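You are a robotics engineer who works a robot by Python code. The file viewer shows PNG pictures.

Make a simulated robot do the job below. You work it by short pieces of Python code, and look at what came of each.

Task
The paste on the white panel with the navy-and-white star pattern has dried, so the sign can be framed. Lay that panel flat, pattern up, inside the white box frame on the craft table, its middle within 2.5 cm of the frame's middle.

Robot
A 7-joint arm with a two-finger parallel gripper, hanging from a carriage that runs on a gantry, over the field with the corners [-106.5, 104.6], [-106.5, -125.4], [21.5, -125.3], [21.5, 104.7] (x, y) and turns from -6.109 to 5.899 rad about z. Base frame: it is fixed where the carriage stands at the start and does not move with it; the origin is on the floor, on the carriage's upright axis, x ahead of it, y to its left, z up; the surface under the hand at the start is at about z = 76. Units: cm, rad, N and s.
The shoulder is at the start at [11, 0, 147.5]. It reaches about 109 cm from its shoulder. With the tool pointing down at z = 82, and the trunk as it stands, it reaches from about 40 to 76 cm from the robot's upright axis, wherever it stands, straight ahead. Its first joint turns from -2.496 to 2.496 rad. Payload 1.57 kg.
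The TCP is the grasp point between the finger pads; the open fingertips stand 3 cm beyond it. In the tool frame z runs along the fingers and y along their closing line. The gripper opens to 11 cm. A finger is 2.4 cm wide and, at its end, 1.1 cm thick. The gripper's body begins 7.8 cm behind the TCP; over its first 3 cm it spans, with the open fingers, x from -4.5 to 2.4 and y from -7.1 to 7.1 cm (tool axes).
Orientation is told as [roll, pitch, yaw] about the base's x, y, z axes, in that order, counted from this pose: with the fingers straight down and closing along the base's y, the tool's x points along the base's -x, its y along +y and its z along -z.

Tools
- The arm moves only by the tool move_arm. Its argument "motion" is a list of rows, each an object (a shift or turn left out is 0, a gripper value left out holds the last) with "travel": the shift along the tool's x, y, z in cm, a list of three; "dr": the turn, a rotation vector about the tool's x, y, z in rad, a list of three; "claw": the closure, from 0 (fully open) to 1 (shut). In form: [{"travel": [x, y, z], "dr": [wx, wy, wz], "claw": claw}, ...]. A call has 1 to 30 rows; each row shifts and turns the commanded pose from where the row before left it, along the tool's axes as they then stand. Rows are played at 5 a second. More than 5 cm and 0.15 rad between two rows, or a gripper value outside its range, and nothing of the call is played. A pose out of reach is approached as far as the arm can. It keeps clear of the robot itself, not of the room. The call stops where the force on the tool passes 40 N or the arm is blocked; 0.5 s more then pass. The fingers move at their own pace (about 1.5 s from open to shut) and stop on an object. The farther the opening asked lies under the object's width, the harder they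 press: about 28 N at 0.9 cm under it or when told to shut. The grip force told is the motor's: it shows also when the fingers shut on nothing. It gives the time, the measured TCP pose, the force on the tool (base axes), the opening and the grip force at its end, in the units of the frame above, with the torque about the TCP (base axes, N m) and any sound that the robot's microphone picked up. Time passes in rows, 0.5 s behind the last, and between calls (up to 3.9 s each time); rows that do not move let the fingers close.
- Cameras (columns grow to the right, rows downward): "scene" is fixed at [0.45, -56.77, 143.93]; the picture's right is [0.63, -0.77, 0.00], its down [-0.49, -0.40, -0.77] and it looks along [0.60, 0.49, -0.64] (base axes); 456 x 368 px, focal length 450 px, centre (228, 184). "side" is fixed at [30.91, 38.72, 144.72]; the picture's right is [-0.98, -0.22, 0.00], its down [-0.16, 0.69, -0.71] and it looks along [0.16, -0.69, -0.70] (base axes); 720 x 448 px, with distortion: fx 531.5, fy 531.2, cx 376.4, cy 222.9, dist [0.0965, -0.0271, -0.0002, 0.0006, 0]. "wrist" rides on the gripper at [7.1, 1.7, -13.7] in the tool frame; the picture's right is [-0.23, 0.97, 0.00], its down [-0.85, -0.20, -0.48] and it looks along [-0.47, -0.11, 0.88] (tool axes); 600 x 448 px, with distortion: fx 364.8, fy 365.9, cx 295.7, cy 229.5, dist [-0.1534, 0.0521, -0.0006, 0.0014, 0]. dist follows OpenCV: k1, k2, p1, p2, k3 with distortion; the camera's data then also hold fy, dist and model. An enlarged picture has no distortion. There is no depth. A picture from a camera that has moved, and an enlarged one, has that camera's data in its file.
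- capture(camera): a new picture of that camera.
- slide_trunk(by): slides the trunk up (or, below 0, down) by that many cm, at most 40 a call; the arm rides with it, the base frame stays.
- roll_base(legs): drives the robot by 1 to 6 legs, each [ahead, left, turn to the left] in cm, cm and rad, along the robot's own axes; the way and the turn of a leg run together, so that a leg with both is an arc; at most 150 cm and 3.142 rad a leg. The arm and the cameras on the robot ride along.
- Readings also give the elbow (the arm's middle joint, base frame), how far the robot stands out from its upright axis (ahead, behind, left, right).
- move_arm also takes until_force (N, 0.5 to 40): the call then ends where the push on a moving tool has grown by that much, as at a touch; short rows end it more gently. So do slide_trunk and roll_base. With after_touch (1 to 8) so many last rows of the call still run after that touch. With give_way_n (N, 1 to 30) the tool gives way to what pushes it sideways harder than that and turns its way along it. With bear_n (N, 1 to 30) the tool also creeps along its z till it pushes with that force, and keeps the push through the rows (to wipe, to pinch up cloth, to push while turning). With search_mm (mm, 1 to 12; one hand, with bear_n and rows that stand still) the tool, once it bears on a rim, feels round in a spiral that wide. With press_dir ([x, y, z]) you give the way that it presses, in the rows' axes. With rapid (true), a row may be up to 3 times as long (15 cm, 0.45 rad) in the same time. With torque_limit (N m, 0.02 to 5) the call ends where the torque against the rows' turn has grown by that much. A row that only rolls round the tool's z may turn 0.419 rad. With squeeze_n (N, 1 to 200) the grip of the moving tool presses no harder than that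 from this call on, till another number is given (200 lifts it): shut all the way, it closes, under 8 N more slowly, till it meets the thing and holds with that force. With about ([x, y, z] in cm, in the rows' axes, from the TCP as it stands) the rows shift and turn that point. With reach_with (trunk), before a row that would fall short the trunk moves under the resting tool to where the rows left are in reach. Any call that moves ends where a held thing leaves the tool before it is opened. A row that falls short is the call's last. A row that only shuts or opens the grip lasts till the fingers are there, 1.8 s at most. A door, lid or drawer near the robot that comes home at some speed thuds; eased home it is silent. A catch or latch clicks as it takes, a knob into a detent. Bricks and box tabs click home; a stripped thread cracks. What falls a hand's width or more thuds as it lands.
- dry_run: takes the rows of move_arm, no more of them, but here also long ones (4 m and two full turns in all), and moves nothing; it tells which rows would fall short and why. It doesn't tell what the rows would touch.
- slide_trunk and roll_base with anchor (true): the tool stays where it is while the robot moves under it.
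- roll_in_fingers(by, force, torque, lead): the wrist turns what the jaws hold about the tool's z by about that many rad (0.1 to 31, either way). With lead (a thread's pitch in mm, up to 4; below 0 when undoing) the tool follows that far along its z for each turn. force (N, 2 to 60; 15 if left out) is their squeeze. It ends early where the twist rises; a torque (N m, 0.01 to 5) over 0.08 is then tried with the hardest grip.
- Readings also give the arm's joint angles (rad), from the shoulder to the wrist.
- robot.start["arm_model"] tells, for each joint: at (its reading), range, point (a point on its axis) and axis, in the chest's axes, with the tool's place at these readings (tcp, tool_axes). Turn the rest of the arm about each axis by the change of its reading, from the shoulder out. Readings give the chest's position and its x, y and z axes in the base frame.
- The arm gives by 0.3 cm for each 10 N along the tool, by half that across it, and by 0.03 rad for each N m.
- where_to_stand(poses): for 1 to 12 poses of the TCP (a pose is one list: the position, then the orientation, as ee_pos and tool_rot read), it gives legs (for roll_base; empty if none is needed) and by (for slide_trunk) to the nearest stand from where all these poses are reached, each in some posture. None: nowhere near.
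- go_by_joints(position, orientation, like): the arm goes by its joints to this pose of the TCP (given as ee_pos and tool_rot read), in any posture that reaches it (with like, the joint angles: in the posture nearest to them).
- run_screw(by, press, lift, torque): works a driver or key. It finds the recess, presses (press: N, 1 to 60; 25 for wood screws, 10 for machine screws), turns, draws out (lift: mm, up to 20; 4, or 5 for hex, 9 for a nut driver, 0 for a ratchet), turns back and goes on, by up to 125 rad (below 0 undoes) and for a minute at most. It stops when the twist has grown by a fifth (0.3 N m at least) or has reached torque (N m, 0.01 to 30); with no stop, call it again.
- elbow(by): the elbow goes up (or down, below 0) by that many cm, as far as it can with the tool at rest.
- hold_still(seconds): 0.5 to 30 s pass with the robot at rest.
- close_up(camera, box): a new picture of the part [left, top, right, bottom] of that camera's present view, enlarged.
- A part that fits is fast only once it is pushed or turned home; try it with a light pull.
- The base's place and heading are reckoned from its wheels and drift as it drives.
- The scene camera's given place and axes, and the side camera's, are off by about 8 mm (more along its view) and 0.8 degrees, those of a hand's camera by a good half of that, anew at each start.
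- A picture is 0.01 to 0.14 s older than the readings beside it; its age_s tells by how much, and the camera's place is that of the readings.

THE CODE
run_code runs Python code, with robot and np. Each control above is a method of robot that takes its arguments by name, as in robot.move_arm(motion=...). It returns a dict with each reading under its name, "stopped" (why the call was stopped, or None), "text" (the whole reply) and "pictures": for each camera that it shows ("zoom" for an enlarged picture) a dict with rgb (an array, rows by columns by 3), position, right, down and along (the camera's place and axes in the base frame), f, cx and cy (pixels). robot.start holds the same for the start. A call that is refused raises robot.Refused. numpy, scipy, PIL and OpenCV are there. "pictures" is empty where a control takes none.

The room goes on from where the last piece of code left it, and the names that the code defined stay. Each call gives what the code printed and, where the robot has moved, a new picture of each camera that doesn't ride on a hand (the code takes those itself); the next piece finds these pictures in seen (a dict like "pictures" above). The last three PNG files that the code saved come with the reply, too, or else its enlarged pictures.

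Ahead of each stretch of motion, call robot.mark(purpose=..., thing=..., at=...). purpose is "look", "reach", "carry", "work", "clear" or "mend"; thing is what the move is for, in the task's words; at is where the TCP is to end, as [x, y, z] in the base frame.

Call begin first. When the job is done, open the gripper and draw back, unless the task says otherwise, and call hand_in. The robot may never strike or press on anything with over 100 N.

Request:
begin()

```text
The code runs in /workdir/runs/start0.
time_s: 0.0
ee_pos: [66.69, -41.78, 101.11]
tool_rot: [-0.001, 0.001, 0.0]
force: [-0.2, -0.1, -0.1]
torque: [-0.04, 0.0, 0.01]
opening: 11.02
grip_force: 0.1
joint angles: [0.67, 0.532, -0.017, 0.016, 0.002, -0.552, -0.634]
elbow: [49.41, -28.98, 132.07]
trunk travel left (down, up): [-40.8, 18.7]
robot x, y, heading: [-0.12, -0.08, -0.003]
stands out: [73.5, 14.0, 10.7, 48.9]
chest position: [-0.05, 0.02, 138.98]
chest axes: [[1.0, 0.0, 0.0], [0.0, 1.0, 0.0], [0.0, 0.0, 1.0]]
at 0 s; pictures: scene, side
```

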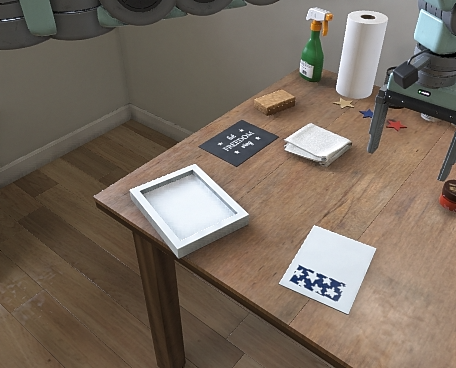

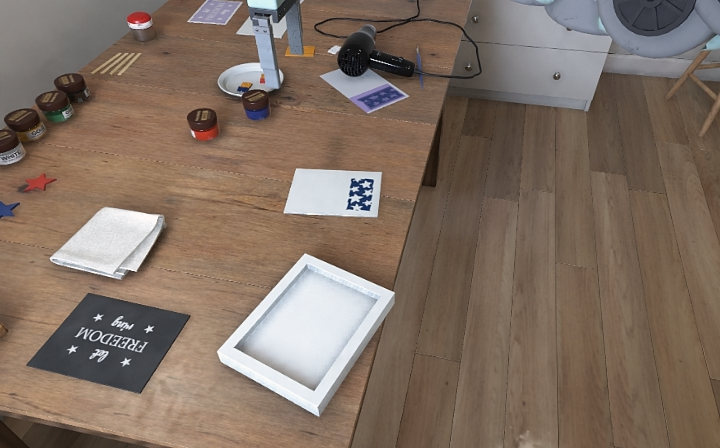

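```python
print(robot.start.keys())
print(robot.start['text'])
print(robot.start['arm_model'])
for k,v in robot.start['pictures'].items():
    print(k,{a:b for a,b in v.items() if a!='rgb'})
from PIL import Image
z1=robot.close_up(camera='side',box=[270,145,410,235])
z2=robot.close_up(camera='scene',box=[260,210,390,330])
w=robot.capture(camera='wrist')
print(z1['text']);print(z2['text']);print(w['text'])
Image.fromarray(z1['pictures']['zoom']['rgb']).save('a.png')
Image.fromarray(z2['pictures']['zoom']['rgb']).save('b.png')
Image.fromarray(w['pictures']['wrist']['rgb']).save('c.png')
for v in (z1['pictures']['zoom'],z2['pictures']['zoom'],w['pictures']['wrist']):
    print({a:b for a,b in v.items() if a!='rgb'},v['rgb'].shape)
```

```text
dict_keys(['stopped', 'text', 'time_s', 'ee_pos', 'tool_rot', 'force', 'torque', 'opening', 'grip_force', 'joint angles', 'elbow', 'trunk travel left (down, up)', 'robot x, y, heading', 'stands out', 'chest position', 'chest axes', 'pictures', 'arm_model'])
time_s: 0.0
ee_pos: [66.69, -41.78, 101.11]
tool_rot: [-0.001, 0.001, 0.0]
force: [-0.2, -0.1, -0.1]
torque: [-0.04, 0.0, 0.01]
opening: 11.02
grip_force: 0.1
joint angles: [0.67, 0.532, -0.017, 0.016, 0.002, -0.552, -0.634]
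elbow: [49.41, -28.98, 132.07]
trunk travel left (down, up): [-40.8, 18.7]
robot x, y, heading: [-0.12, -0.08, -0.003]
stands out: [73.5, 14.0, 10.7, 48.9]
chest position: [-0.05, 0.02, 138.98]
chest axes: [[1.0, 0.0, 0.0], [0.0, 1.0, 0.0], [0.0, 0.0, 1.0]]
{'at': [0.66968, 0.53215, -0.01815, 0.01501, 0.00122, -0.55205, -0.63338], 'range': [[-2.46091, 2.46091], [-0.41888, 0.64577], [-0.62832, 0.62832], [-0.29671, 0.64577], [-2.86234, 2.86234], [-0.68068, 0.68068], [-3.00197, 3.00197]], 'point': [[11.0, 0.0, 8.5], [18.06, -5.59, -8.77], [28.34, -13.58, -8.44], [49.32, -28.98, -7.19], [54.55, -32.83, -6.64], [66.75, -41.77, -14.61], [66.75, -41.77, -20.61]], 'axis': [[0.0, 0.0, -1.0], [-1.8621, -2.3522, 0.0], [0.04, -0.0317, -1.9993], [-2.3677, -3.224, 0.0037], [0.8031, -0.5897, 0.0852], [-1.7755, -2.4182, -0.001], [0.0003, 0.0002, -1.0]], 'slides': [False, False, False, False, False, False, False], 'tcp': [66.75, -41.77, -37.91], 'tool_axes': [[-1.0, -0.0001, -0.0003], [-0.0001, 1.0, 0.0002], [0.0003, 0.0002, -1.0]]}
scene {'position': array([  0.45, -56.77, 143.93]), 'right': array([ 0.6345, -0.773 ,  0.    ]), 'down': array([-0.4922, -0.404 , -0.771 ]), 'along': array([ 0.596 ,  0.4892, -0.6368]), 'f': 450.0, 'cx': 228.0, 'cy': 184.0, 'age_s': 0.107}
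wrist {'position': array([ 59.69, -40.05, 114.83]), 'right': array([2.273e-01, 9.739e-01, 2.000e-04]), 'down': array([ 0.8548, -0.1996,  0.4791]), 'along': array([ 0.4666, -0.1087, -0.8778]), 'f': 364.8, 'cx': 295.7, 'cy': 229.5, 'fy': 365.9, 'dist': array([-0.1534,  0.0521, -0.0006,  0.0014,  0.    ]), 'model': 'radial', 'age_s': 0.112}
side {'position': array([ 30.91,  38.72, 144.72]), 'right': array([-0.9752, -0.2212,  0.    ]), 'down': array([-0.1554,  0.685 , -0.7118]), 'along': array([ 0.1575, -0.6942, -0.7024]), 'f': 531.5, 'cx': 376.4, 'cy': 222.9, 'fy': 531.2, 'dist': array([ 0.0965, -0.0271, -0.0002,  0.0006,  0.    ]), 'model': 'radial', 'age_s': 0.1}
5.01 times; it has an f, cx and cy of its own
3.07 times; it has an f, cx and cy of its own
taken
{'position': array([ 30.91,  38.72, 144.72]), 'right': array([-0.9752, -0.2212,  0.    ]), 'down': array([-0.1554,  0.685 , -0.7118]), 'along': array([ 0.1575, -0.6942, -0.7024]), 'f': 2660.5, 'cx': 541.2, 'cy': 389.3, 'age_s': 0.1} (450, 720, 3)
{'position': array([  0.45, -56.77, 143.93]), 'right': array([ 0.6345, -0.773 ,  0.    ]), 'down': array([-0.4922, -0.404 , -0.771 ]), 'along': array([ 0.596 ,  0.4892, -0.6368]), 'f': 1379.9, 'cx': -69.5, 'cy': -79.7, 'age_s': 0.107} (368, 456, 3)
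{'position': array([ 59.69, -40.05, 114.83]), 'right': array([2.273e-01, 9.739e-01, 2.000e-04]), 'down': array([ 0.8548, -0.1996,  0.4791]), 'along': array([ 0.4666, -0.1087, -0.8778]), 'f': 364.8, 'cx': 295.7, 'cy': 229.5, 'fy': 365.9, 'dist': array([-0.1534,  0.0521, -0.0006,  0.0014,  0.    ]), 'model': 'radial', 'age_s': 0.112} (448, 600, 3)
at 0 s; pictures: a.png, b.png, c.png
```

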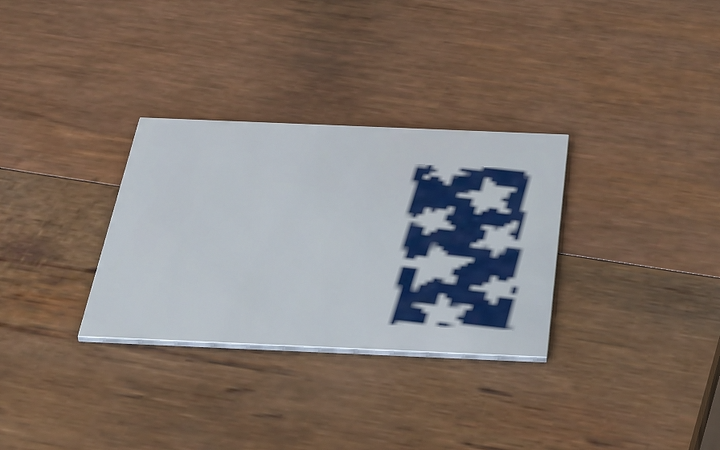

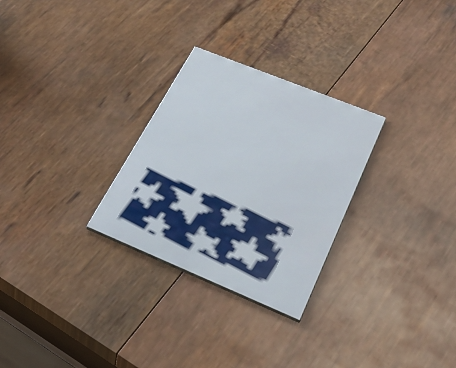

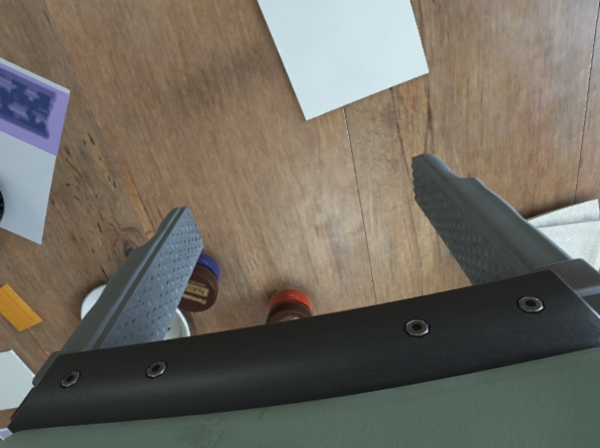

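```python
z3=robot.close_up(camera='side',box=[170,240,450,425])
z4=robot.close_up(camera='scene',box=[115,150,265,270])
z5=robot.close_up(camera='side',box=[170,0,450,150])
Image.fromarray(z3['pictures']['zoom']['rgb']).save('a.png')
Image.fromarray(z4['pictures']['zoom']['rgb']).resize((912,736),Image.LANCZOS).save('b.png')
Image.fromarray(z5['pictures']['zoom']['rgb']).save('c.png')
for v in (z3['pictures']['zoom'],z4['pictures']['zoom'],z5['pictures']['zoom']):
    print({a:b for a,b in v.items() if a!='rgb'},v['rgb'].shape)
```

```text
{'position': array([ 30.91,  38.72, 144.72]), 'right': array([-0.9752, -0.2212,  0.    ]), 'down': array([-0.1554,  0.685 , -0.7118]), 'along': array([ 0.1575, -0.6942, -0.7024]), 'f': 1310.7, 'cx': 520.5, 'cy': -41.8, 'age_s': 0.1} (450, 720, 3)
{'position': array([  0.45, -56.77, 143.93]), 'right': array([ 0.6345, -0.773 ,  0.    ]), 'down': array([-0.4922, -0.404 , -0.771 ]), 'along': array([ 0.596 ,  0.4892, -0.6368]), 'f': 1367.9, 'cx': 343.5, 'cy': 105.0, 'age_s': 0.107} (368, 456, 3)
{'position': array([ 30.91,  38.72, 144.72]), 'right': array([-0.9752, -0.2212,  0.    ]), 'down': array([-0.1554,  0.685 , -0.7118]), 'along': array([ 0.1575, -0.6942, -0.7024]), 'f': 1382.7, 'cx': 529.1, 'cy': 592.0, 'age_s': 0.1} (450, 720, 3)
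at 0 s; pictures: a.png, b.png, c.png
```

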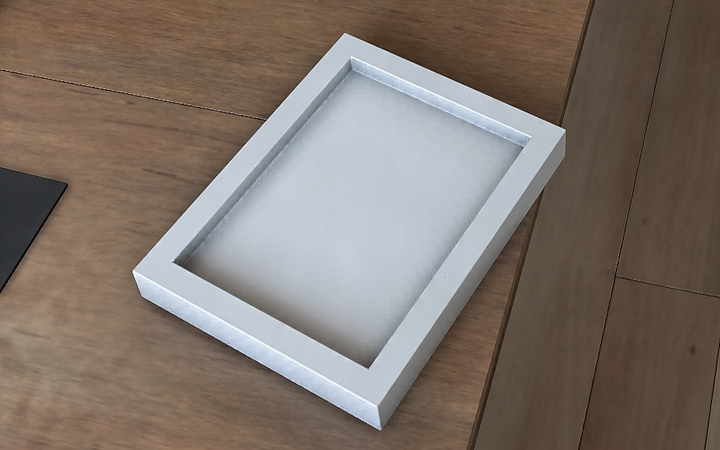

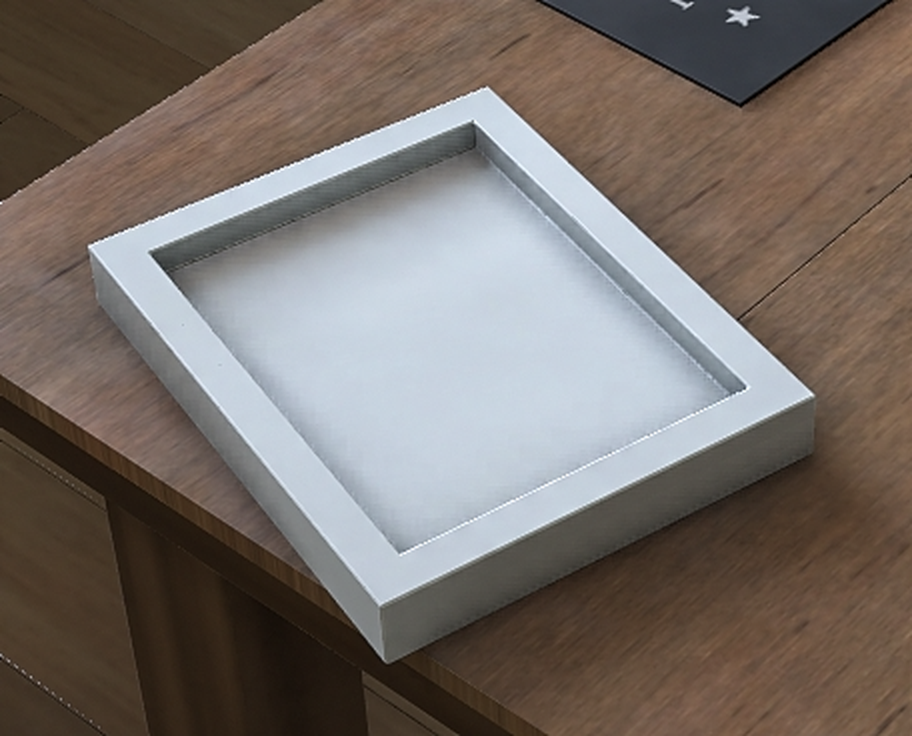

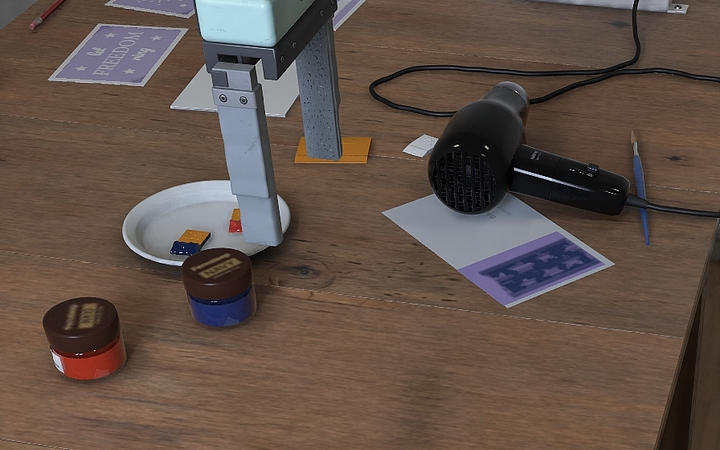

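```python
import cv2
np.set_printoptions(precision=2,suppress=True)
def ray(c,p):
    if 'dist' in c:
        K=np.array([[c['f'],0,c['cx']],[0,c['fy'],c['cy']],[0,0,1]])
        u=cv2.undistortPoints(np.array([[p]],float),K,np.array(c['dist']))[0,0]
    else:
        u=[(p[0]-c['cx'])/c['f'],(p[1]-c['cy'])/c['f']]
    d=c['along']+u[0]*c['right']+u[1]*c['down']
    return np.array(c['position']),d/np.linalg.norm(d)
def onz(c,p,z):
    o,d=ray(c,p); return o+d*(z-o[2])/d[2]
def tri(*cp):
    A=np.zeros((3,3));b=np.zeros(3);rs=[ray(c,p) for c,p in cp]
    for o,d in rs:
        M=np.eye(3)-np.outer(d,d);A+=M;b+=M@o
    x=np.linalg.solve(A,b)
    return x,[np.linalg.norm(np.cross(x-o,d)) for o,d in rs]
def proj(c,P):
    v=np.array(P,float)-c['position'];x=np.array([v@c['right'],v@c['down'],v@c['along']])
    if 'dist' in c:
        K=np.array([[c['f'],0,c['cx']],[0,c['fy'],c['cy']],[0,0,1]])
        return cv2.projectPoints(x[None],np.zeros(3),np.zeros(3),K,np.array(c['dist']))[0][0,0]
    return np.array([c['cx']+c['f']*x[0]/x[2],c['cy']+c['f']*x[1]/x[2]])
Z1,Z2,Z3,Z4=[z['pictures']['zoom'] for z in (z1,z2,z3,z4)]
W0=w['pictures']['wrist']
S0=robot.start['pictures']['side'];C0=robot.start['pictures']['scene']
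ps=[(139.5,117.5),(568.5,134.5),(547,357),(78,336.5)]
pc=[(385.5,117.5),(299.5,318),(86.5,226),(194.5,46.5)]
for a,b in zip(ps,pc):
    print(tri((Z1,a),(Z2,b)),onz(Z1,a,76.3),onz(Z2,b,76.3))
print(onz(W0,(306,120),76.3),onz(W0,(429,71),76.3))
print(tri((Z1,ps[0]),(Z2,pc[0]),(W0,(306,120))),tri((Z1,ps[3]),(Z2,pc[3]),(W0,(429,71))))
print('frame outer top')
fs=[(345.5,33),(565.5,129.5),(379,405),(133,271)]
fc=[(815,396),(381,606),(88,247),(487,87)]
for a,b in zip(fs,fc):
    print(tri((Z3,a),(Z4,(b[0]/2-.25,b[1]/2-.25))))
print('frame inner top')
fis=[(351,56.5),(532,137),(368,368),(173,262.5)]
fic=[(749,388),(399,555),(149,252),(474,120)]
for a,b in zip(fis,fic):
    print(tri((Z3,a),(Z4,(b[0]/2-.25,b[1]/2-.25))))
print('bottom')
for a,b in [((381,430.5),(97,304)),((565,156),(386,664))]:
    print(tri((Z3,a),(Z4,(b[0]/2-.25,b[1]/2-.25))))
print('edge')
for p in [(591,0),(530,216),(467,449)]: print(onz(Z3,p,76))
for p in [(719,336),(690,449)]: print(onz(Z1,p,76))
for p in [(0,276),(117,353)]: print(onz(Z2,p,76))
for p in [(94,197),(350,367)]: print(onz(C0,p,76))
```

```text
(array([ 66.08, -40.81,  76.59]), [np.float64(0.4566261486051853), np.float64(0.45662614860519546)]) [ 65.75 -40.69  76.3 ] [ 66.98 -40.78  76.3 ]
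(array([ 48.82, -43.66,  76.53]), [np.float64(0.4839384263780317), np.float64(0.48393842637801515)]) [ 48.43 -43.49  76.3 ] [ 49.56 -43.7   76.3 ]
(array([ 46.7 , -30.66,  76.5 ]), [np.float64(0.34226292036402217), np.float64(0.3422629203640336)]) [ 46.42 -30.61  76.3 ] [ 47.24 -30.62  76.3 ]
(array([ 63.97, -27.81,  76.61]), [np.float64(0.35399966516943804), np.float64(0.353999665169425)]) [ 63.75 -27.81  76.3 ] [ 64.74 -27.67  76.3 ]
[ 67.74 -40.82  76.3 ] [ 65.52 -27.58  76.3 ]
(array([ 66.85, -40.89,  76.25]), [np.float64(0.9958828118771833), np.float64(0.1598548447297269), np.float64(0.8836423277131981)]) (array([ 64.66, -27.77,  76.34]), [np.float64(0.8783658935125082), np.float64(0.08318051001128357), np.float64(0.8499696584639017)])
frame outer top
(array([ 55.82, -16.73,  79.1 ]), [np.float64(0.2784592218331531), np.float64(0.27845922183317856)])
(array([ 39.62, -11.91,  79.06]), [np.float64(0.1556313060018738), np.float64(0.15563130600188663)])
(array([45.44,  8.48, 79.29]), [np.float64(0.0020940004785123833), np.float64(0.0020940004785231074)])
(array([61.68,  3.76, 79.3 ]), [np.float64(0.1115589846085301), np.float64(0.11155898460854564)])
frame inner top
(array([ 54.74, -14.74,  79.13]), [np.float64(0.22407329964929168), np.float64(0.22407329964930292)])
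(array([ 41.54, -10.84,  79.09]), [np.float64(0.1560091710061486), np.float64(0.15600917100615705)])
(array([46.66,  6.57, 79.27]), [np.float64(0.015759128121767257), np.float64(0.01575912812178057)])
(array([59.73,  2.7 , 79.31]), [np.float64(0.16625643533926485), np.float64(0.16625643533926476)])
bottom
(array([45.48,  8.57, 76.46]), [np.float64(0.03997454716189707), np.float64(0.039974547161894025)])
(array([ 39.58, -11.89,  76.33]), [np.float64(0.15505382868232276), np.float64(0.15505382868232642)])
edge
[ 40.4  -26.13  76.  ]
[40.69 -7.05 76.  ]
[40.78  8.32 76.  ]
[ 40.44 -33.45  76.  ]
[ 40.43 -27.4   76.  ]
[ 41.19 -28.63  76.  ]
[ 41.23 -36.82  76.  ]
[40.94 16.17 76.  ]
[ 41.04 -48.53  76.  ]
at 0 s; pictures: none, as the robot has not moved
```

```python
g1=robot.close_up(camera='scene',box=[350,60,456,195])['pictures']['zoom']
g2=robot.close_up(camera='side',box=[210,0,330,100])['pictures']['zoom']
g3=robot.close_up(camera='side',box=[285,245,405,320])['pictures']['zoom']
def save(c,n,s=1):
    im=Image.fromarray(c['rgb'] if isinstance(c,dict) else c)
    if s!=1: im=im.resize((int(im.width*s),int(im.height*s)),Image.LANCZOS)
    im.save(n)
save(g1,'a.png',2);save(g2,'b.png',1.5);save(g3,'c.png',2)
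for v in (g1,g2,g3): print(v['f'],v['cx'],v['cy'],v['rgb'].shape)
```

```text
1226.6 -165.5 338.0 (368, 456, 3)
2440.0 841.8 1007.0 (450, 720, 3)
3194.1 547.9 -132.2 (450, 720, 3)
at 0 s; pictures: a.png, b.png, c.png
```

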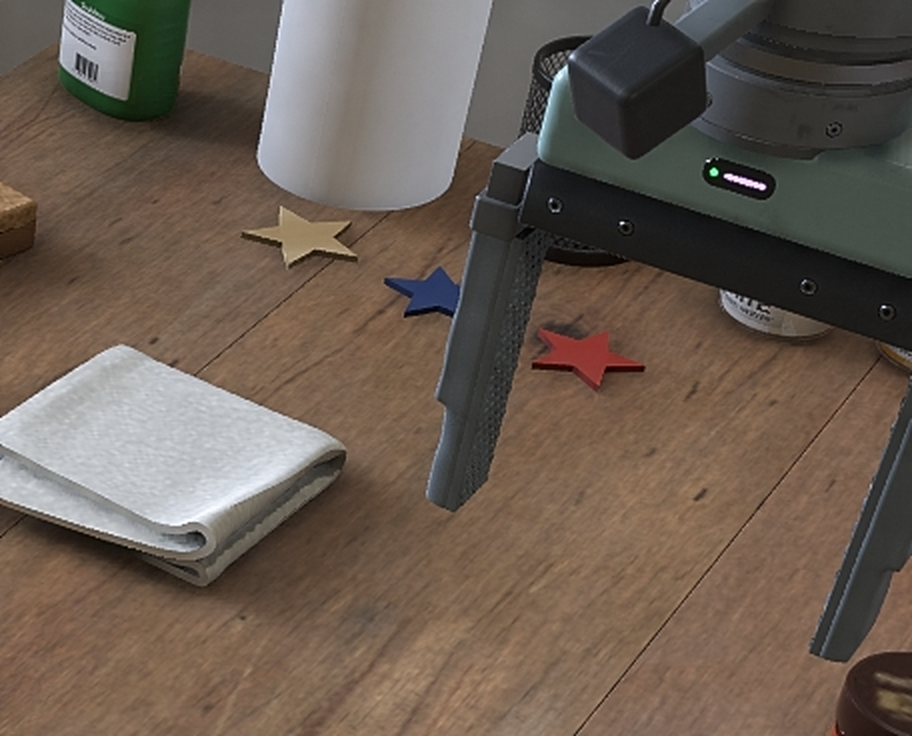

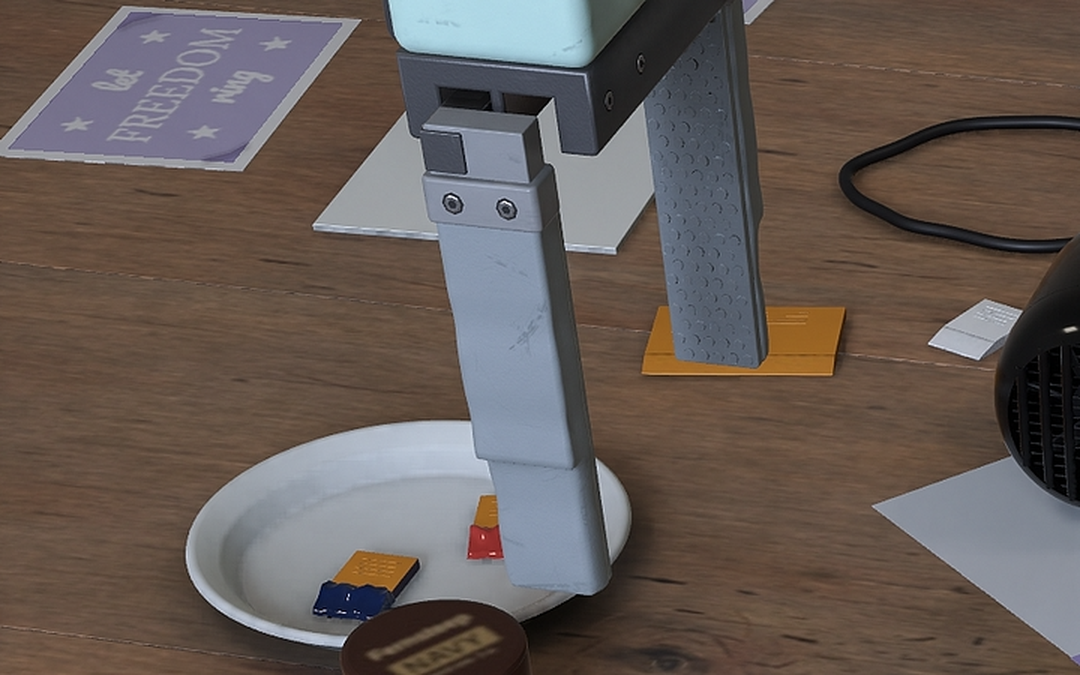

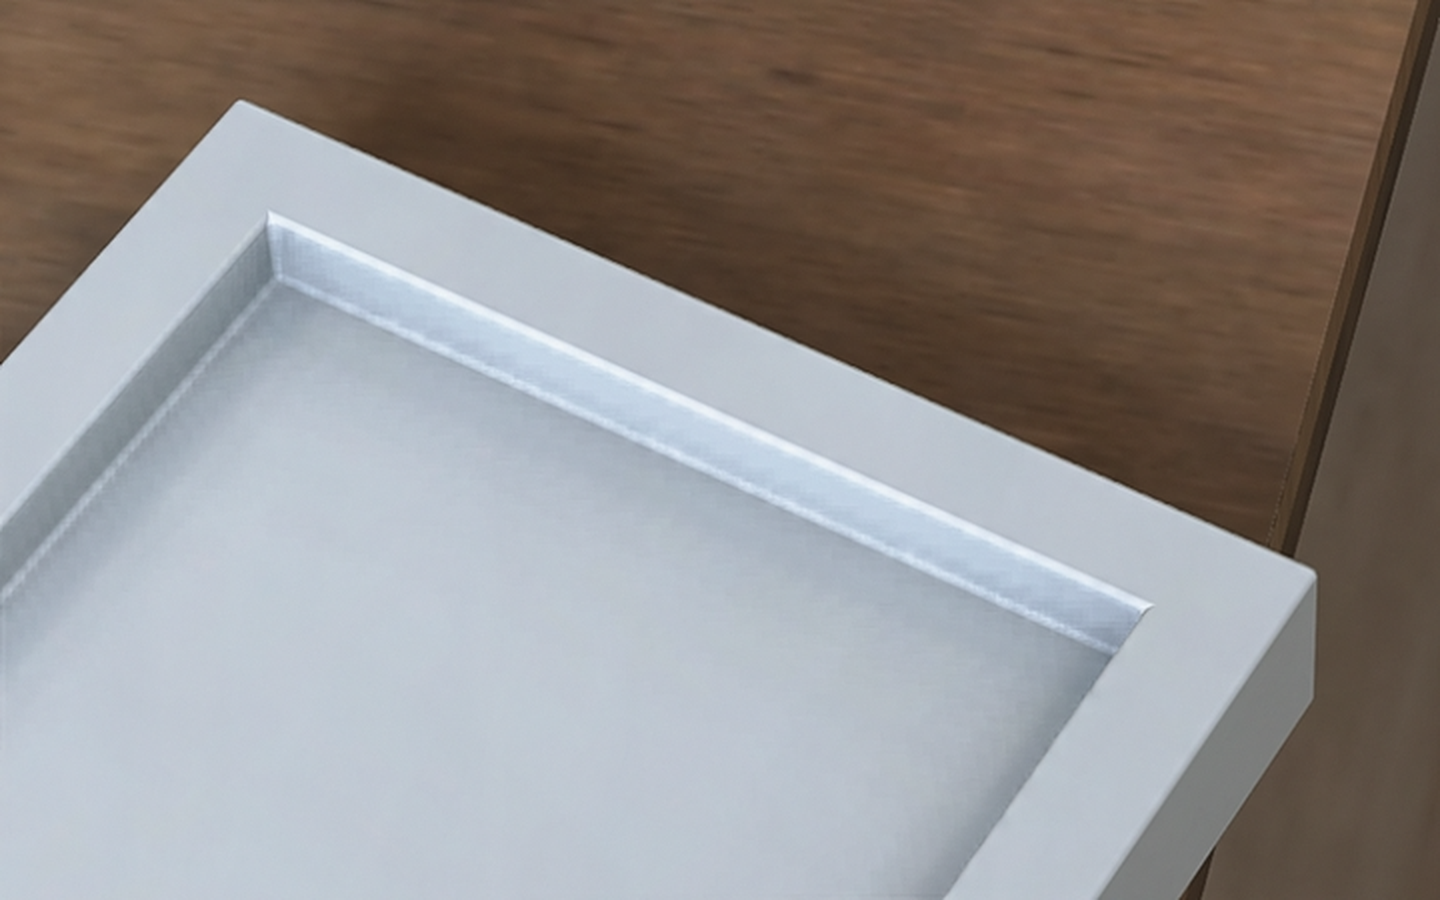

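```python
from scipy.spatial.transform import Rotation as Ro, Slerp
from scipy.optimize import least_squares
def sc(p,s): return ((p[0]+.5)/s-.5,(p[1]+.5)/s-.5)
R00=np.diag([-1.,1,-1])
def Rof(rpy): return Ro.from_euler('xyz',rpy).as_matrix()@R00
def rpy(R): return Ro.from_matrix(R@R00.T).as_euler('xyz')
def corr(c,d):
    A=np.array([c['right'],c['down'],c['along']]).T
    A2=A@Ro.from_rotvec(d[3:]).as_matrix()
    o={k:v for k,v in c.items()}
    o['position']=np.array(c['position'])+A@d[:3]
    o['right'],o['down'],o['along']=A2.T
    return o
def rect(cx,cy,a,L,Wd,z):
    u=np.array([np.cos(a),np.sin(a),0]);v=np.array([-np.sin(a),np.cos(a),0]);c=np.array([cx,cy,z])
    return [c+u*L/2-v*Wd/2,c-u*L/2-v*Wd/2,c-u*L/2+v*Wd/2,c+u*L/2+v*Wd/2]
names=['zt','px','py','pa','pL','pW','pt','fx','fy','fa','fW','fL','fb','fh','fd','ex','ea']
x0=dict(zip(names,[76.2,56.4,-35.7,.164,17.5,13.2,.3,50.65,-4.1,-.28,13.7,18.1,1.6,2.8,1.3,40.8,0]))
def pt(m,key):
    k,i=key
    if k=='P': return rect(m['px'],m['py'],m['pa'],m['pL'],m['pW'],m['zt']+m['pt'])[i]
    if k=='Pb': return rect(m['px'],m['py'],m['pa'],m['pL'],m['pW'],m['zt'])[i]
    if k=='Fo': return rect(m['fx'],m['fy'],m['fa'],m['fW']+2*m['fb'],m['fL']+2*m['fb'],m['zt']+m['fh'])[i]
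    if k=='Fb': return rect(m['fx'],m['fy'],m['fa'],m['fW']+2*m['fb'],m['fL']+2*m['fb'],m['zt'])[i]
    if k=='Fi': return rect(m['fx'],m['fy'],m['fa'],m['fW'],m['fL'],m['zt']+m['fh'])[i]
    if k=='Ff': return rect(m['fx'],m['fy'],m['fa'],m['fW'],m['fL'],m['zt']+m['fh']-m['fd'])[i]
    if k=='X': return np.array(i)
obs=[]
for i in range(4):
    obs+=[('side',Z1,('P',i),ps[i],.04),('scene',Z2,('P',i),pc[i],.05),('side',Z3,('Fo',i),fs[i],.07),('scene',Z4,('Fo',i),sc(fc[i],2),.07),('side',Z3,('Fi',i),fis[i],.07),('scene',Z4,('Fi',i),sc(fic[i],2),.07)]
obs+=[('side',Z1,('Pb',2),(547,362),.03),('side',Z1,('Pb',3),(78.5,341.5),.03),('side',Z3,('Fb',2),(381,430.5),.07),('side',g3,('Fb',1),sc((1314,699),2),.05),('scene',Z4,('Fb',1),sc((386,664),2),.07),('scene',Z4,('Fb',0),sc((814,454),2),.07),('scene',Z4,('Fb',2),sc((97,304),2),.07),
 ('side',g3,('Fi',0),sc((269,212),2),.04),('side',g3,('Ff',0),sc((277,277),2),.04),('side',g3,('Fi',1),sc((1152,607),2),.04),('side',g3,('Fo',0),sc((239,97),2),.04),('side',g3,('Fo',1),sc((1318,570),2),.04),('scene',Z4,('Ff',3),sc((476,147),2),.07),
 ('wrist',W0,('P',0),(306,120),.1),('wrist',W0,('P',3),(429,71),.1)]
T0=np.array(robot.start['ee_pos'])
# fingertips (inner face corners)
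obs+=[('side',g2,('X',tuple(T0+[1.15,-5.51,-3])),sc((676,360),1.5),.15),('side',g2,('X',tuple(T0+[-1.15,-5.51,-3])),sc((759,368),1.5),.15),
      ('scene',g1,('X',tuple(T0+[-1.15,5.51,-3])),sc((455,512),2),.15),('scene',g1,('X',tuple(T0+[1.15,5.51,-3])),sc((486,481),2),.15),('scene',g1,('X',tuple(T0+[-1.15,-5.51,-3])),sc((810,651),2),.15)]
eobs=[('side',Z3,(591,0)),('side',Z3,(530,216)),('side',Z3,(467,449)),('side',Z1,(719,336)),('side',Z1,(690,449)),('scene',Z2,(0,276)),('scene',Z2,(117,353))]
extra=[]
def solve():
    def unpack(x): return {'side':x[0:6],'scene':x[6:12],'wrist':x[12:18]},dict(zip(names,x[18:]))
    def res(x):
        D,m=unpack(x);r=[]
        for k,s in (('side',1),('scene',1),('wrist',.55)):
            r+=list(D[k]/(s*np.array([.45,.45,.8,.008,.008,.008])))
        r.append((m['zt']-76)/.5)
        for cam,c,key,p,s in obs:
            cc=corr(c,D[cam]);P=pt(m,key)
            r+=list((proj(cc,P)-p)/c['f']*np.linalg.norm(P-cc['position'])/s)
        for cam,c,p in eobs:
            P=onz(corr(c,D[cam]),p,m['zt']);r.append((P[0]-m['ex']-m['ea']*(P[1]+35))/.15)
        for f in extra: r+=list(np.atleast_1d(f(D,m)))
        return np.array(r)
    s=least_squares(res,np.r_[np.zeros(18),[x0[n] for n in names]])
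    cov=np.linalg.inv(s.jac.T@s.jac);D,m=unpack(s.x)
    print('chi2',2*s.cost,len(s.fun),'max',np.abs(s.fun).max(),np.abs(s.fun).argmax())
    for k in D: print(k,D[k][:3],np.degrees(D[k][3:]))
    print({n:(round(float(m[n]),3),round(float(np.sqrt(cov[18+i,18+i])),3)) for i,n in enumerate(names)})
    return D,m
D,M=solve()
for sx in(-1,1):
  for sy in(-1,1): print(sx,sy,proj(W0,T0+[sx*1.15,sy*5.51,-3]),proj(corr(W0,D['wrist']),T0+[sx*1.15,sy*5.51,-3]))
wz1=robot.close_up(camera='wrist',box=[140,190,240,265])['pictures']['zoom']
wz2=robot.close_up(camera='wrist',box=[390,135,490,210])['pictures']['zoom']
wz3=robot.close_up(camera='wrist',box=[280,20,460,155])['pictures']['zoom']
save(wz1,'a.png');save(wz2,'b.png');save(wz3,'c.png')
```

```text
chi2 28.523103672291715 114 max 1.4705409417231112 34
side [-0.21  0.04 -0.34] [ 0.25 -0.53 -0.11]
scene [0.11 0.41 0.71] [0.24 0.35 0.13]
wrist [-0.25 -0.28  0.19] [ 0.17 -0.19 -0.06]
{'zt': (76.037, 0.167), 'px': (57.461, 0.108), 'py': (-36.016, 0.091), 'pa': (0.163, 0.004), 'pL': (17.722, 0.099), 'pW': (13.212, 0.078), 'pt': (0.259, 0.04), 'fx': (51.671, 0.168), 'fy': (-4.292, 0.217), 'fa': (-0.283, 0.003), 'fW': (13.889, 0.082), 'fL': (18.24, 0.107), 'fb': (1.599, 0.021), 'fh': (2.777, 0.045), 'fd': (1.291, 0.058), 'ex': (41.588, 0.164), 'ea': (0.001, 0.005)}
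-1 -1 [182.86 198.52] [187.77 204.73]
-1 1 [401.24 149.95] [408.98 156.21]
1 -1 [198.4  237.01] [203.28 243.37]
1 1 [405.81 193.58] [413.17 200.03]
at 0 s; pictures: a.png, b.png, c.png
```

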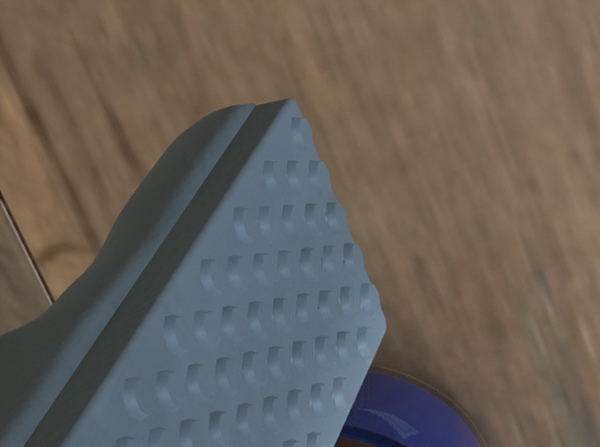

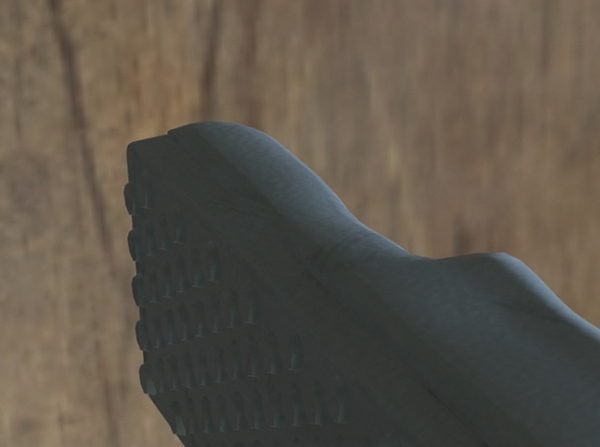

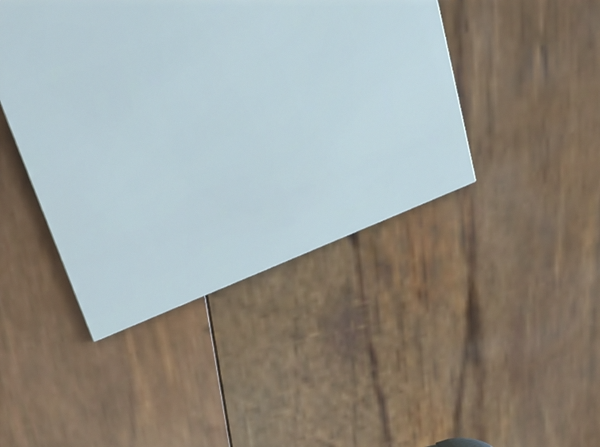

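```python
obs=[o for o in obs if o[0]!='wrist']
obs+=[('wrist',wz3,('P',0),(94,342),.05),('wrist',wz3,('P',3),(476,181),.05),
('wrist',wz1,('X',tuple(T0+[-1.15,-5.51,-3])),(291,96),.08),('wrist',wz1,('X',tuple(T0+[1.15,-5.51,-3])),(387,327),.08),
('wrist',wz2,('X',tuple(T0+[-1.15,5.51,-3])),(126,142),.08),('wrist',wz2,('X',tuple(T0+[1.15,5.51,-3])),(147,393),.08)]
D,M=solve()
am=robot.start['arm_model']
q0=np.array(am['at']);AX=np.array(am['axis']);PT=np.array(am['point']);RG=np.array(am['range'])
CH=np.array(robot.start['chest position'])
SCL=np.linalg.norm(AX,axis=1)
def fk(q,ch=CH):
    R=np.eye(3);t=np.zeros(3);pts=[]
    for i in range(7):
        pts.append(R@PT[i]+t+ch)
        Ri=Ro.from_rotvec(AX[i]*(q[i]-q0[i])).as_matrix()
        t=R@(PT[i]-Ri@PT[i])+t;R=R@Ri
    return R@np.array(am['tcp'])+t+ch,R@np.array(am['tool_axes']).T,np.array(pts)
def ik(p,R,qs,ch=CH):
    mid=RG.mean(1);half=(RG[:,1]-RG[:,0])/2
    def res(q):
        a,b,_=fk(q,ch)
        return np.r_[(a-p),30*Ro.from_matrix(b@R.T).as_rotvec(),.3*(q-qs)*SCL,.05*((q-mid)/half)**3]
    s=least_squares(res,np.clip(qs,RG[:,0]+1e-4,RG[:,1]-1e-4),bounds=(RG[:,0],RG[:,1]))
    return s.x,np.linalg.norm(s.fun[:6])
def Rside(head,pitch,yup=True):
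    z=np.array([np.cos(head)*np.cos(pitch),np.sin(head)*np.cos(pitch),-np.sin(pitch)])
    y=np.array([np.cos(head)*np.sin(pitch),np.sin(head)*np.sin(pitch),np.cos(pitch)])*(1 if yup else -1)
    return np.array([np.cross(y,z),y,z]).T
def rows_from(p,R,poses):
    rows=[]
    for w_ in poses:
        p2,R2=np.array(w_[0],float),w_[1]
        r={'travel':[float(v) for v in R.T@(p2-p)],'dr':[float(v) for v in Ro.from_matrix(R.T@R2).as_rotvec()]}
        if len(w_)>2 and w_[2] is not None: r['claw']=float(w_[2])
        rows.append(r);p,R=p2,R2
    return rows
def track(poses,q,ch=CH,n=8):
    p,R,_=fk(q,ch)
    for w_ in poses:
        p2,R2=np.array(w_[0],float),w_[1];em=0
        sl=Slerp([0,1],Ro.from_matrix([R,R2]))
        for s in np.linspace(0,1,n+1)[1:]:
            q,e=ik(p+(p2-p)*s,sl(s).as_matrix(),q,ch);em=max(em,e)
        pts=fk(q,ch)[2]
        print(p2,'err %.2f'%em,q*SCL,'elb',pts[3],'wr',pts[5]);p,R=p2,R2
    return q
print(RG*SCL[:,None])
d=np.radians
for yup in (True,False):
  for name,pl in (('short',[([48,-15,87],Rside(d(74),d(20),yup)),([48.7,-14.5,81],Rside(d(74),d(50),yup))]),('long',[([43,-2,83],Rside(d(-16),d(15),yup)),([43.5,-2,81],Rside(d(-16),d(50),yup))])):
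    P=[([58,-36,79.3],Rof([0,0,.16])),([46,-36,79.3],Rof([0,0,0])),([36,-36,86],Rside(0,d(45),yup)),([33,-36,76.2],Rside(0,0,yup)),([37,-36,76.2],Rside(0,0,yup)),([37,-34,85],Rside(0,0,yup))]+pl
    print(yup,name);track(P,q0)
    print(robot.dry_run(motion=rows_from(T0,Rof(robot.start['tool_rot']),P))['text'])
    print(robot.where_to_stand(poses=[list(map(float,a))+list(map(float,rpy(b))) for a,b in P])['text'])
```

```text
chi2 30.564284985823846 122 max 1.497061337183207 34
side [-0.23  0.   -0.22] [ 0.24 -0.54 -0.07]
scene [0.11 0.41 0.82] [0.24 0.39 0.12]
wrist [-0.32 -0.32  0.35] [ 0.28 -0.14 -0.03]
{'zt': (76.016, 0.164), 'px': (57.515, 0.082), 'py': (-36.045, 0.075), 'pa': (0.162, 0.003), 'pL': (17.711, 0.097), 'pW': (13.193, 0.072), 'pt': (0.262, 0.04), 'fx': (51.735, 0.139), 'fy': (-4.349, 0.203), 'fa': (-0.283, 0.003), 'fW': (13.881, 0.081), 'fL': (18.221, 0.105), 'fb': (1.597, 0.021), 'fh': (2.777, 0.044), 'fd': (1.29, 0.058), 'ex': (41.653, 0.147), 'ea': (0.001, 0.005)}
[[-2.46  2.46]
 [-1.26  1.94]
 [-1.26  1.26]
 [-1.19  2.58]
 [-2.86  2.86]
 [-2.04  2.04]
 [-3.    3.  ]]
True short
[ 58.  -36.   79.3] err 0.00 [ 0.74  1.34 -0.13 -0.37 -0.03 -0.98 -0.76] elb [ 47.94 -29.15 121.95] wr [ 58.01 -35.99 102.6 ]
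[ 46.  -36.   79.3] err 0.00 [ 0.87  1.43 -0.13 -0.9  -0.04 -0.53 -0.72] elb [ 44.06 -34.3  125.31] wr [ 46.01 -36.   102.6 ]
[ 36. -36.  86.] err 0.00 [ 2.45  1.01 -1.1  -1.02  1.06 -0.33 -0.91] elb [  2.29 -37.26 117.43] wr [ 19.53 -36.01 102.48]
[ 33.  -36.   76.2] err 0.19 [ 1.86  0.5  -0.   -0.06  1.3  -1.69 -1.15] elb [  3.03 -27.02  96.16] wr [  9.7  -35.99  76.23]
[ 37.  -36.   76.2] err 0.00 [ 1.77  0.47 -0.01 -0.02  1.39 -1.64 -1.13] elb [  6.03 -26.72  95.62] wr [ 13.7  -36.01  76.2 ]
[ 37. -34.  85.] err 0.01 [ 2.26  0.68 -0.42 -0.75  1.15 -1.26 -1.46] elb [ -1.41 -32.06 102.04] wr [ 13.7  -34.01  85.  ]
[ 48. -15.  87.] err 0.00 [ 1.42  1.09 -0.53 -0.59  0.7  -1.45 -1.  ] elb [ 30.24 -38.32 114.46] wr [ 41.97 -36.05  94.97]
[ 48.7 -14.5  81. ] err 0.00 [ 1.36  1.21 -0.73 -0.81  0.56 -0.83 -0.81] elb [ 36.16 -35.06 119.18] wr [ 44.58 -28.9   98.85]
would fall short: row 3, 4, 5, 6, 7, 8 (row 3: joint 3, 6 at its end (1 is at the shoulder); short by 2.4 cm and 0.332 rad; another posture of the arm reaches the last pose; with reach_with the robot looks for a place from which the rows are in reach)
legs: [[0.0, -7.5, 0.0]]
by: -10.0
True long
[ 58.  -36.   79.3] err 0.00 [ 0.74  1.34 -0.13 -0.37 -0.03 -0.98 -0.76] elb [ 47.94 -29.15 121.95] wr [ 58.01 -35.99 102.6 ]
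[ 46.  -36.   79.3] err 0.00 [ 0.87  1.43 -0.13 -0.9  -0.04 -0.53 -0.72] elb [ 44.06 -34.3  125.31] wr [ 46.01 -36.   102.6 ]
[ 36. -36.  86.] err 0.00 [ 2.45  1.01 -1.1  -1.02  1.06 -0.33 -0.91] elb [  2.29 -37.26 117.43] wr [ 19.53 -36.01 102.48]
[ 33.  -36.   76.2] err 0.19 [ 1.86  0.5  -0.   -0.06  1.3  -1.69 -1.15] elb [  3.03 -27.02  96.16] wr [  9.7  -35.99  76.23]
[ 37.  -36.   76.2] err 0.00 [ 1.77  0.47 -0.01 -0.02  1.39 -1.64 -1.13] elb [  6.03 -26.72  95.62] wr [ 13.7  -36.01  76.2 ]
[ 37. -34.  85.] err 0.01 [ 2.26  0.68 -0.42 -0.75  1.15 -1.26 -1.46] elb [ -1.41 -32.06 102.04] wr [ 13.7  -34.01  85.  ]
[43. -2. 83.] err 4.10 [ 2.46 -0.02  0.21 -1.19  1.35 -1.03 -2.84] elb [ 0.94 -1.41 91.68] wr [21.51  5.48 84.51]
[43.5 -2.  81. ] err 15.44 [ 2.09 -0.15 -0.06 -1.19  2.14 -1.31 -3.  ] elb [10.46 -4.05 91.53] wr [27.31  8.33 82.32]
would fall short: row 3, 4, 5, 6, 7, 8 (row 3: joint 3, 6 at its end (1 is at the shoulder); short by 2.4 cm and 0.332 rad; the last pose is in reach with the trunk moved by 5.0 cm; with reach_with the robot looks for a place from which the rows are in reach)
legs: [[0.0, -15.0, 0.0]]
by: 0.0
False short
[ 58.  -36.   79.3] err 0.00 [ 0.74  1.34 -0.13 -0.37 -0.03 -0.98 -0.76] elb [ 47.94 -29.15 121.95] wr [ 58.01 -35.99 102.6 ]
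[ 46.  -36.   79.3] err 0.00 [ 0.87  1.43 -0.13 -0.9  -0.04 -0.53 -0.72] elb [ 44.06 -34.3  125.31] wr [ 46.01 -36.   102.6 ]
[ 36. -36.  86.] err 1.61 [ 2.04  1.24 -1.26 -1.19 -0.82  0.38 -1.6 ] elb [ 19.85 -37.23 123.87] wr [ 19.88 -36.71 101.02]
[ 33.  -36.   76.2] err 0.07 [ 1.84  0.5  -0.37 -0.26 -1.75  1.29 -1.26] elb [ 12.72 -29.    97.78] wr [  9.7  -35.98  76.22]
[ 37.  -36.   76.2] err 0.00 [ 1.75  0.48 -0.38 -0.17 -1.68  1.25 -1.21] elb [ 15.91 -28.01  97.5 ] wr [ 13.7  -35.99  76.2 ]
[ 37. -34.  85.] err 0.01 [ 2.02  0.79 -0.72 -0.99 -1.42  1.1  -1.69] elb [ 12.48 -36.84 107.64] wr [ 13.7  -33.99  85.  ]
[ 48. -15.  87.] err 0.00 [ 1.35  1.11 -0.82 -1.14 -2.01  0.95 -1.33] elb [ 37.7  -31.72 117.  ] wr [ 41.96 -36.05  94.97]
[ 48.7 -14.5  81. ] err 0.91 [ 1.69  0.92 -1.16 -1.19 -2.86  0.34 -0.55] elb [ 31.35 -30.69 116.56] wr [ 45.3  -29.63  98.49]
would fall short: row 4, 5, 6, 7, 8 (row 4: joint 7 at its end (1 is at the shoulder); short by 6.4 cm and 0.489 rad; another posture of the arm reaches the last pose; with reach_with the robot looks for a place from which the rows are in reach)
legs: [[0.0, -7.5, 0.0]]
by: -10.0
False long
[ 58.  -36.   79.3] err 0.00 [ 0.74  1.34 -0.13 -0.37 -0.03 -0.98 -0.76] elb [ 47.94 -29.15 121.95] wr [ 58.01 -35.99 102.6 ]
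[ 46.  -36.   79.3] err 0.00 [ 0.87  1.43 -0.13 -0.9  -0.04 -0.53 -0.72] elb [ 44.06 -34.3  125.31] wr [ 46.01 -36.   102.6 ]
[ 36. -36.  86.] err 1.61 [ 2.04  1.24 -1.26 -1.19 -0.82  0.38 -1.6 ] elb [ 19.85 -37.23 123.87] wr [ 19.88 -36.71 101.02]
[ 33.  -36.   76.2] err 0.07 [ 1.84  0.5  -0.37 -0.26 -1.75  1.29 -1.26] elb [ 12.72 -29.    97.78] wr [  9.7  -35.98  76.22]
[ 37.  -36.   76.2] err 0.00 [ 1.75  0.48 -0.38 -0.17 -1.68  1.25 -1.21] elb [ 15.91 -28.01  97.5 ] wr [ 13.7  -35.99  76.2 ]
[ 37. -34.  85.] err 0.01 [ 2.02  0.79 -0.72 -0.99 -1.42  1.1  -1.69] elb [ 12.48 -36.84 107.64] wr [ 13.7  -33.99  85.  ]
[43. -2. 83.] err 2.92 [ 1.17  0.33 -0.59 -1.19 -0.4   1.74 -2.41] elb [ 32.36 -13.45  97.52] wr [21.53  4.52 88.43]
[43.5 -2.  81. ] err 3.09 [ 1.78  0.19 -0.8  -1.19  0.12  1.12 -3.  ] elb [ 26.32 -18.87  99.78] wr [31.18  3.26 96.75]
would fall short: row 4, 5, 6, 7, 8 (row 4: joint 7 at its end (1 is at the shoulder); short by 6.4 cm and 0.489 rad; the last pose is in reach with the trunk moved by 5.0 cm; with reach_with the robot looks for a place from which the rows are in reach)
legs: [[0.0, -15.0, 0.0]]
by: 0.0
at 0 s; pictures: scene, side
```

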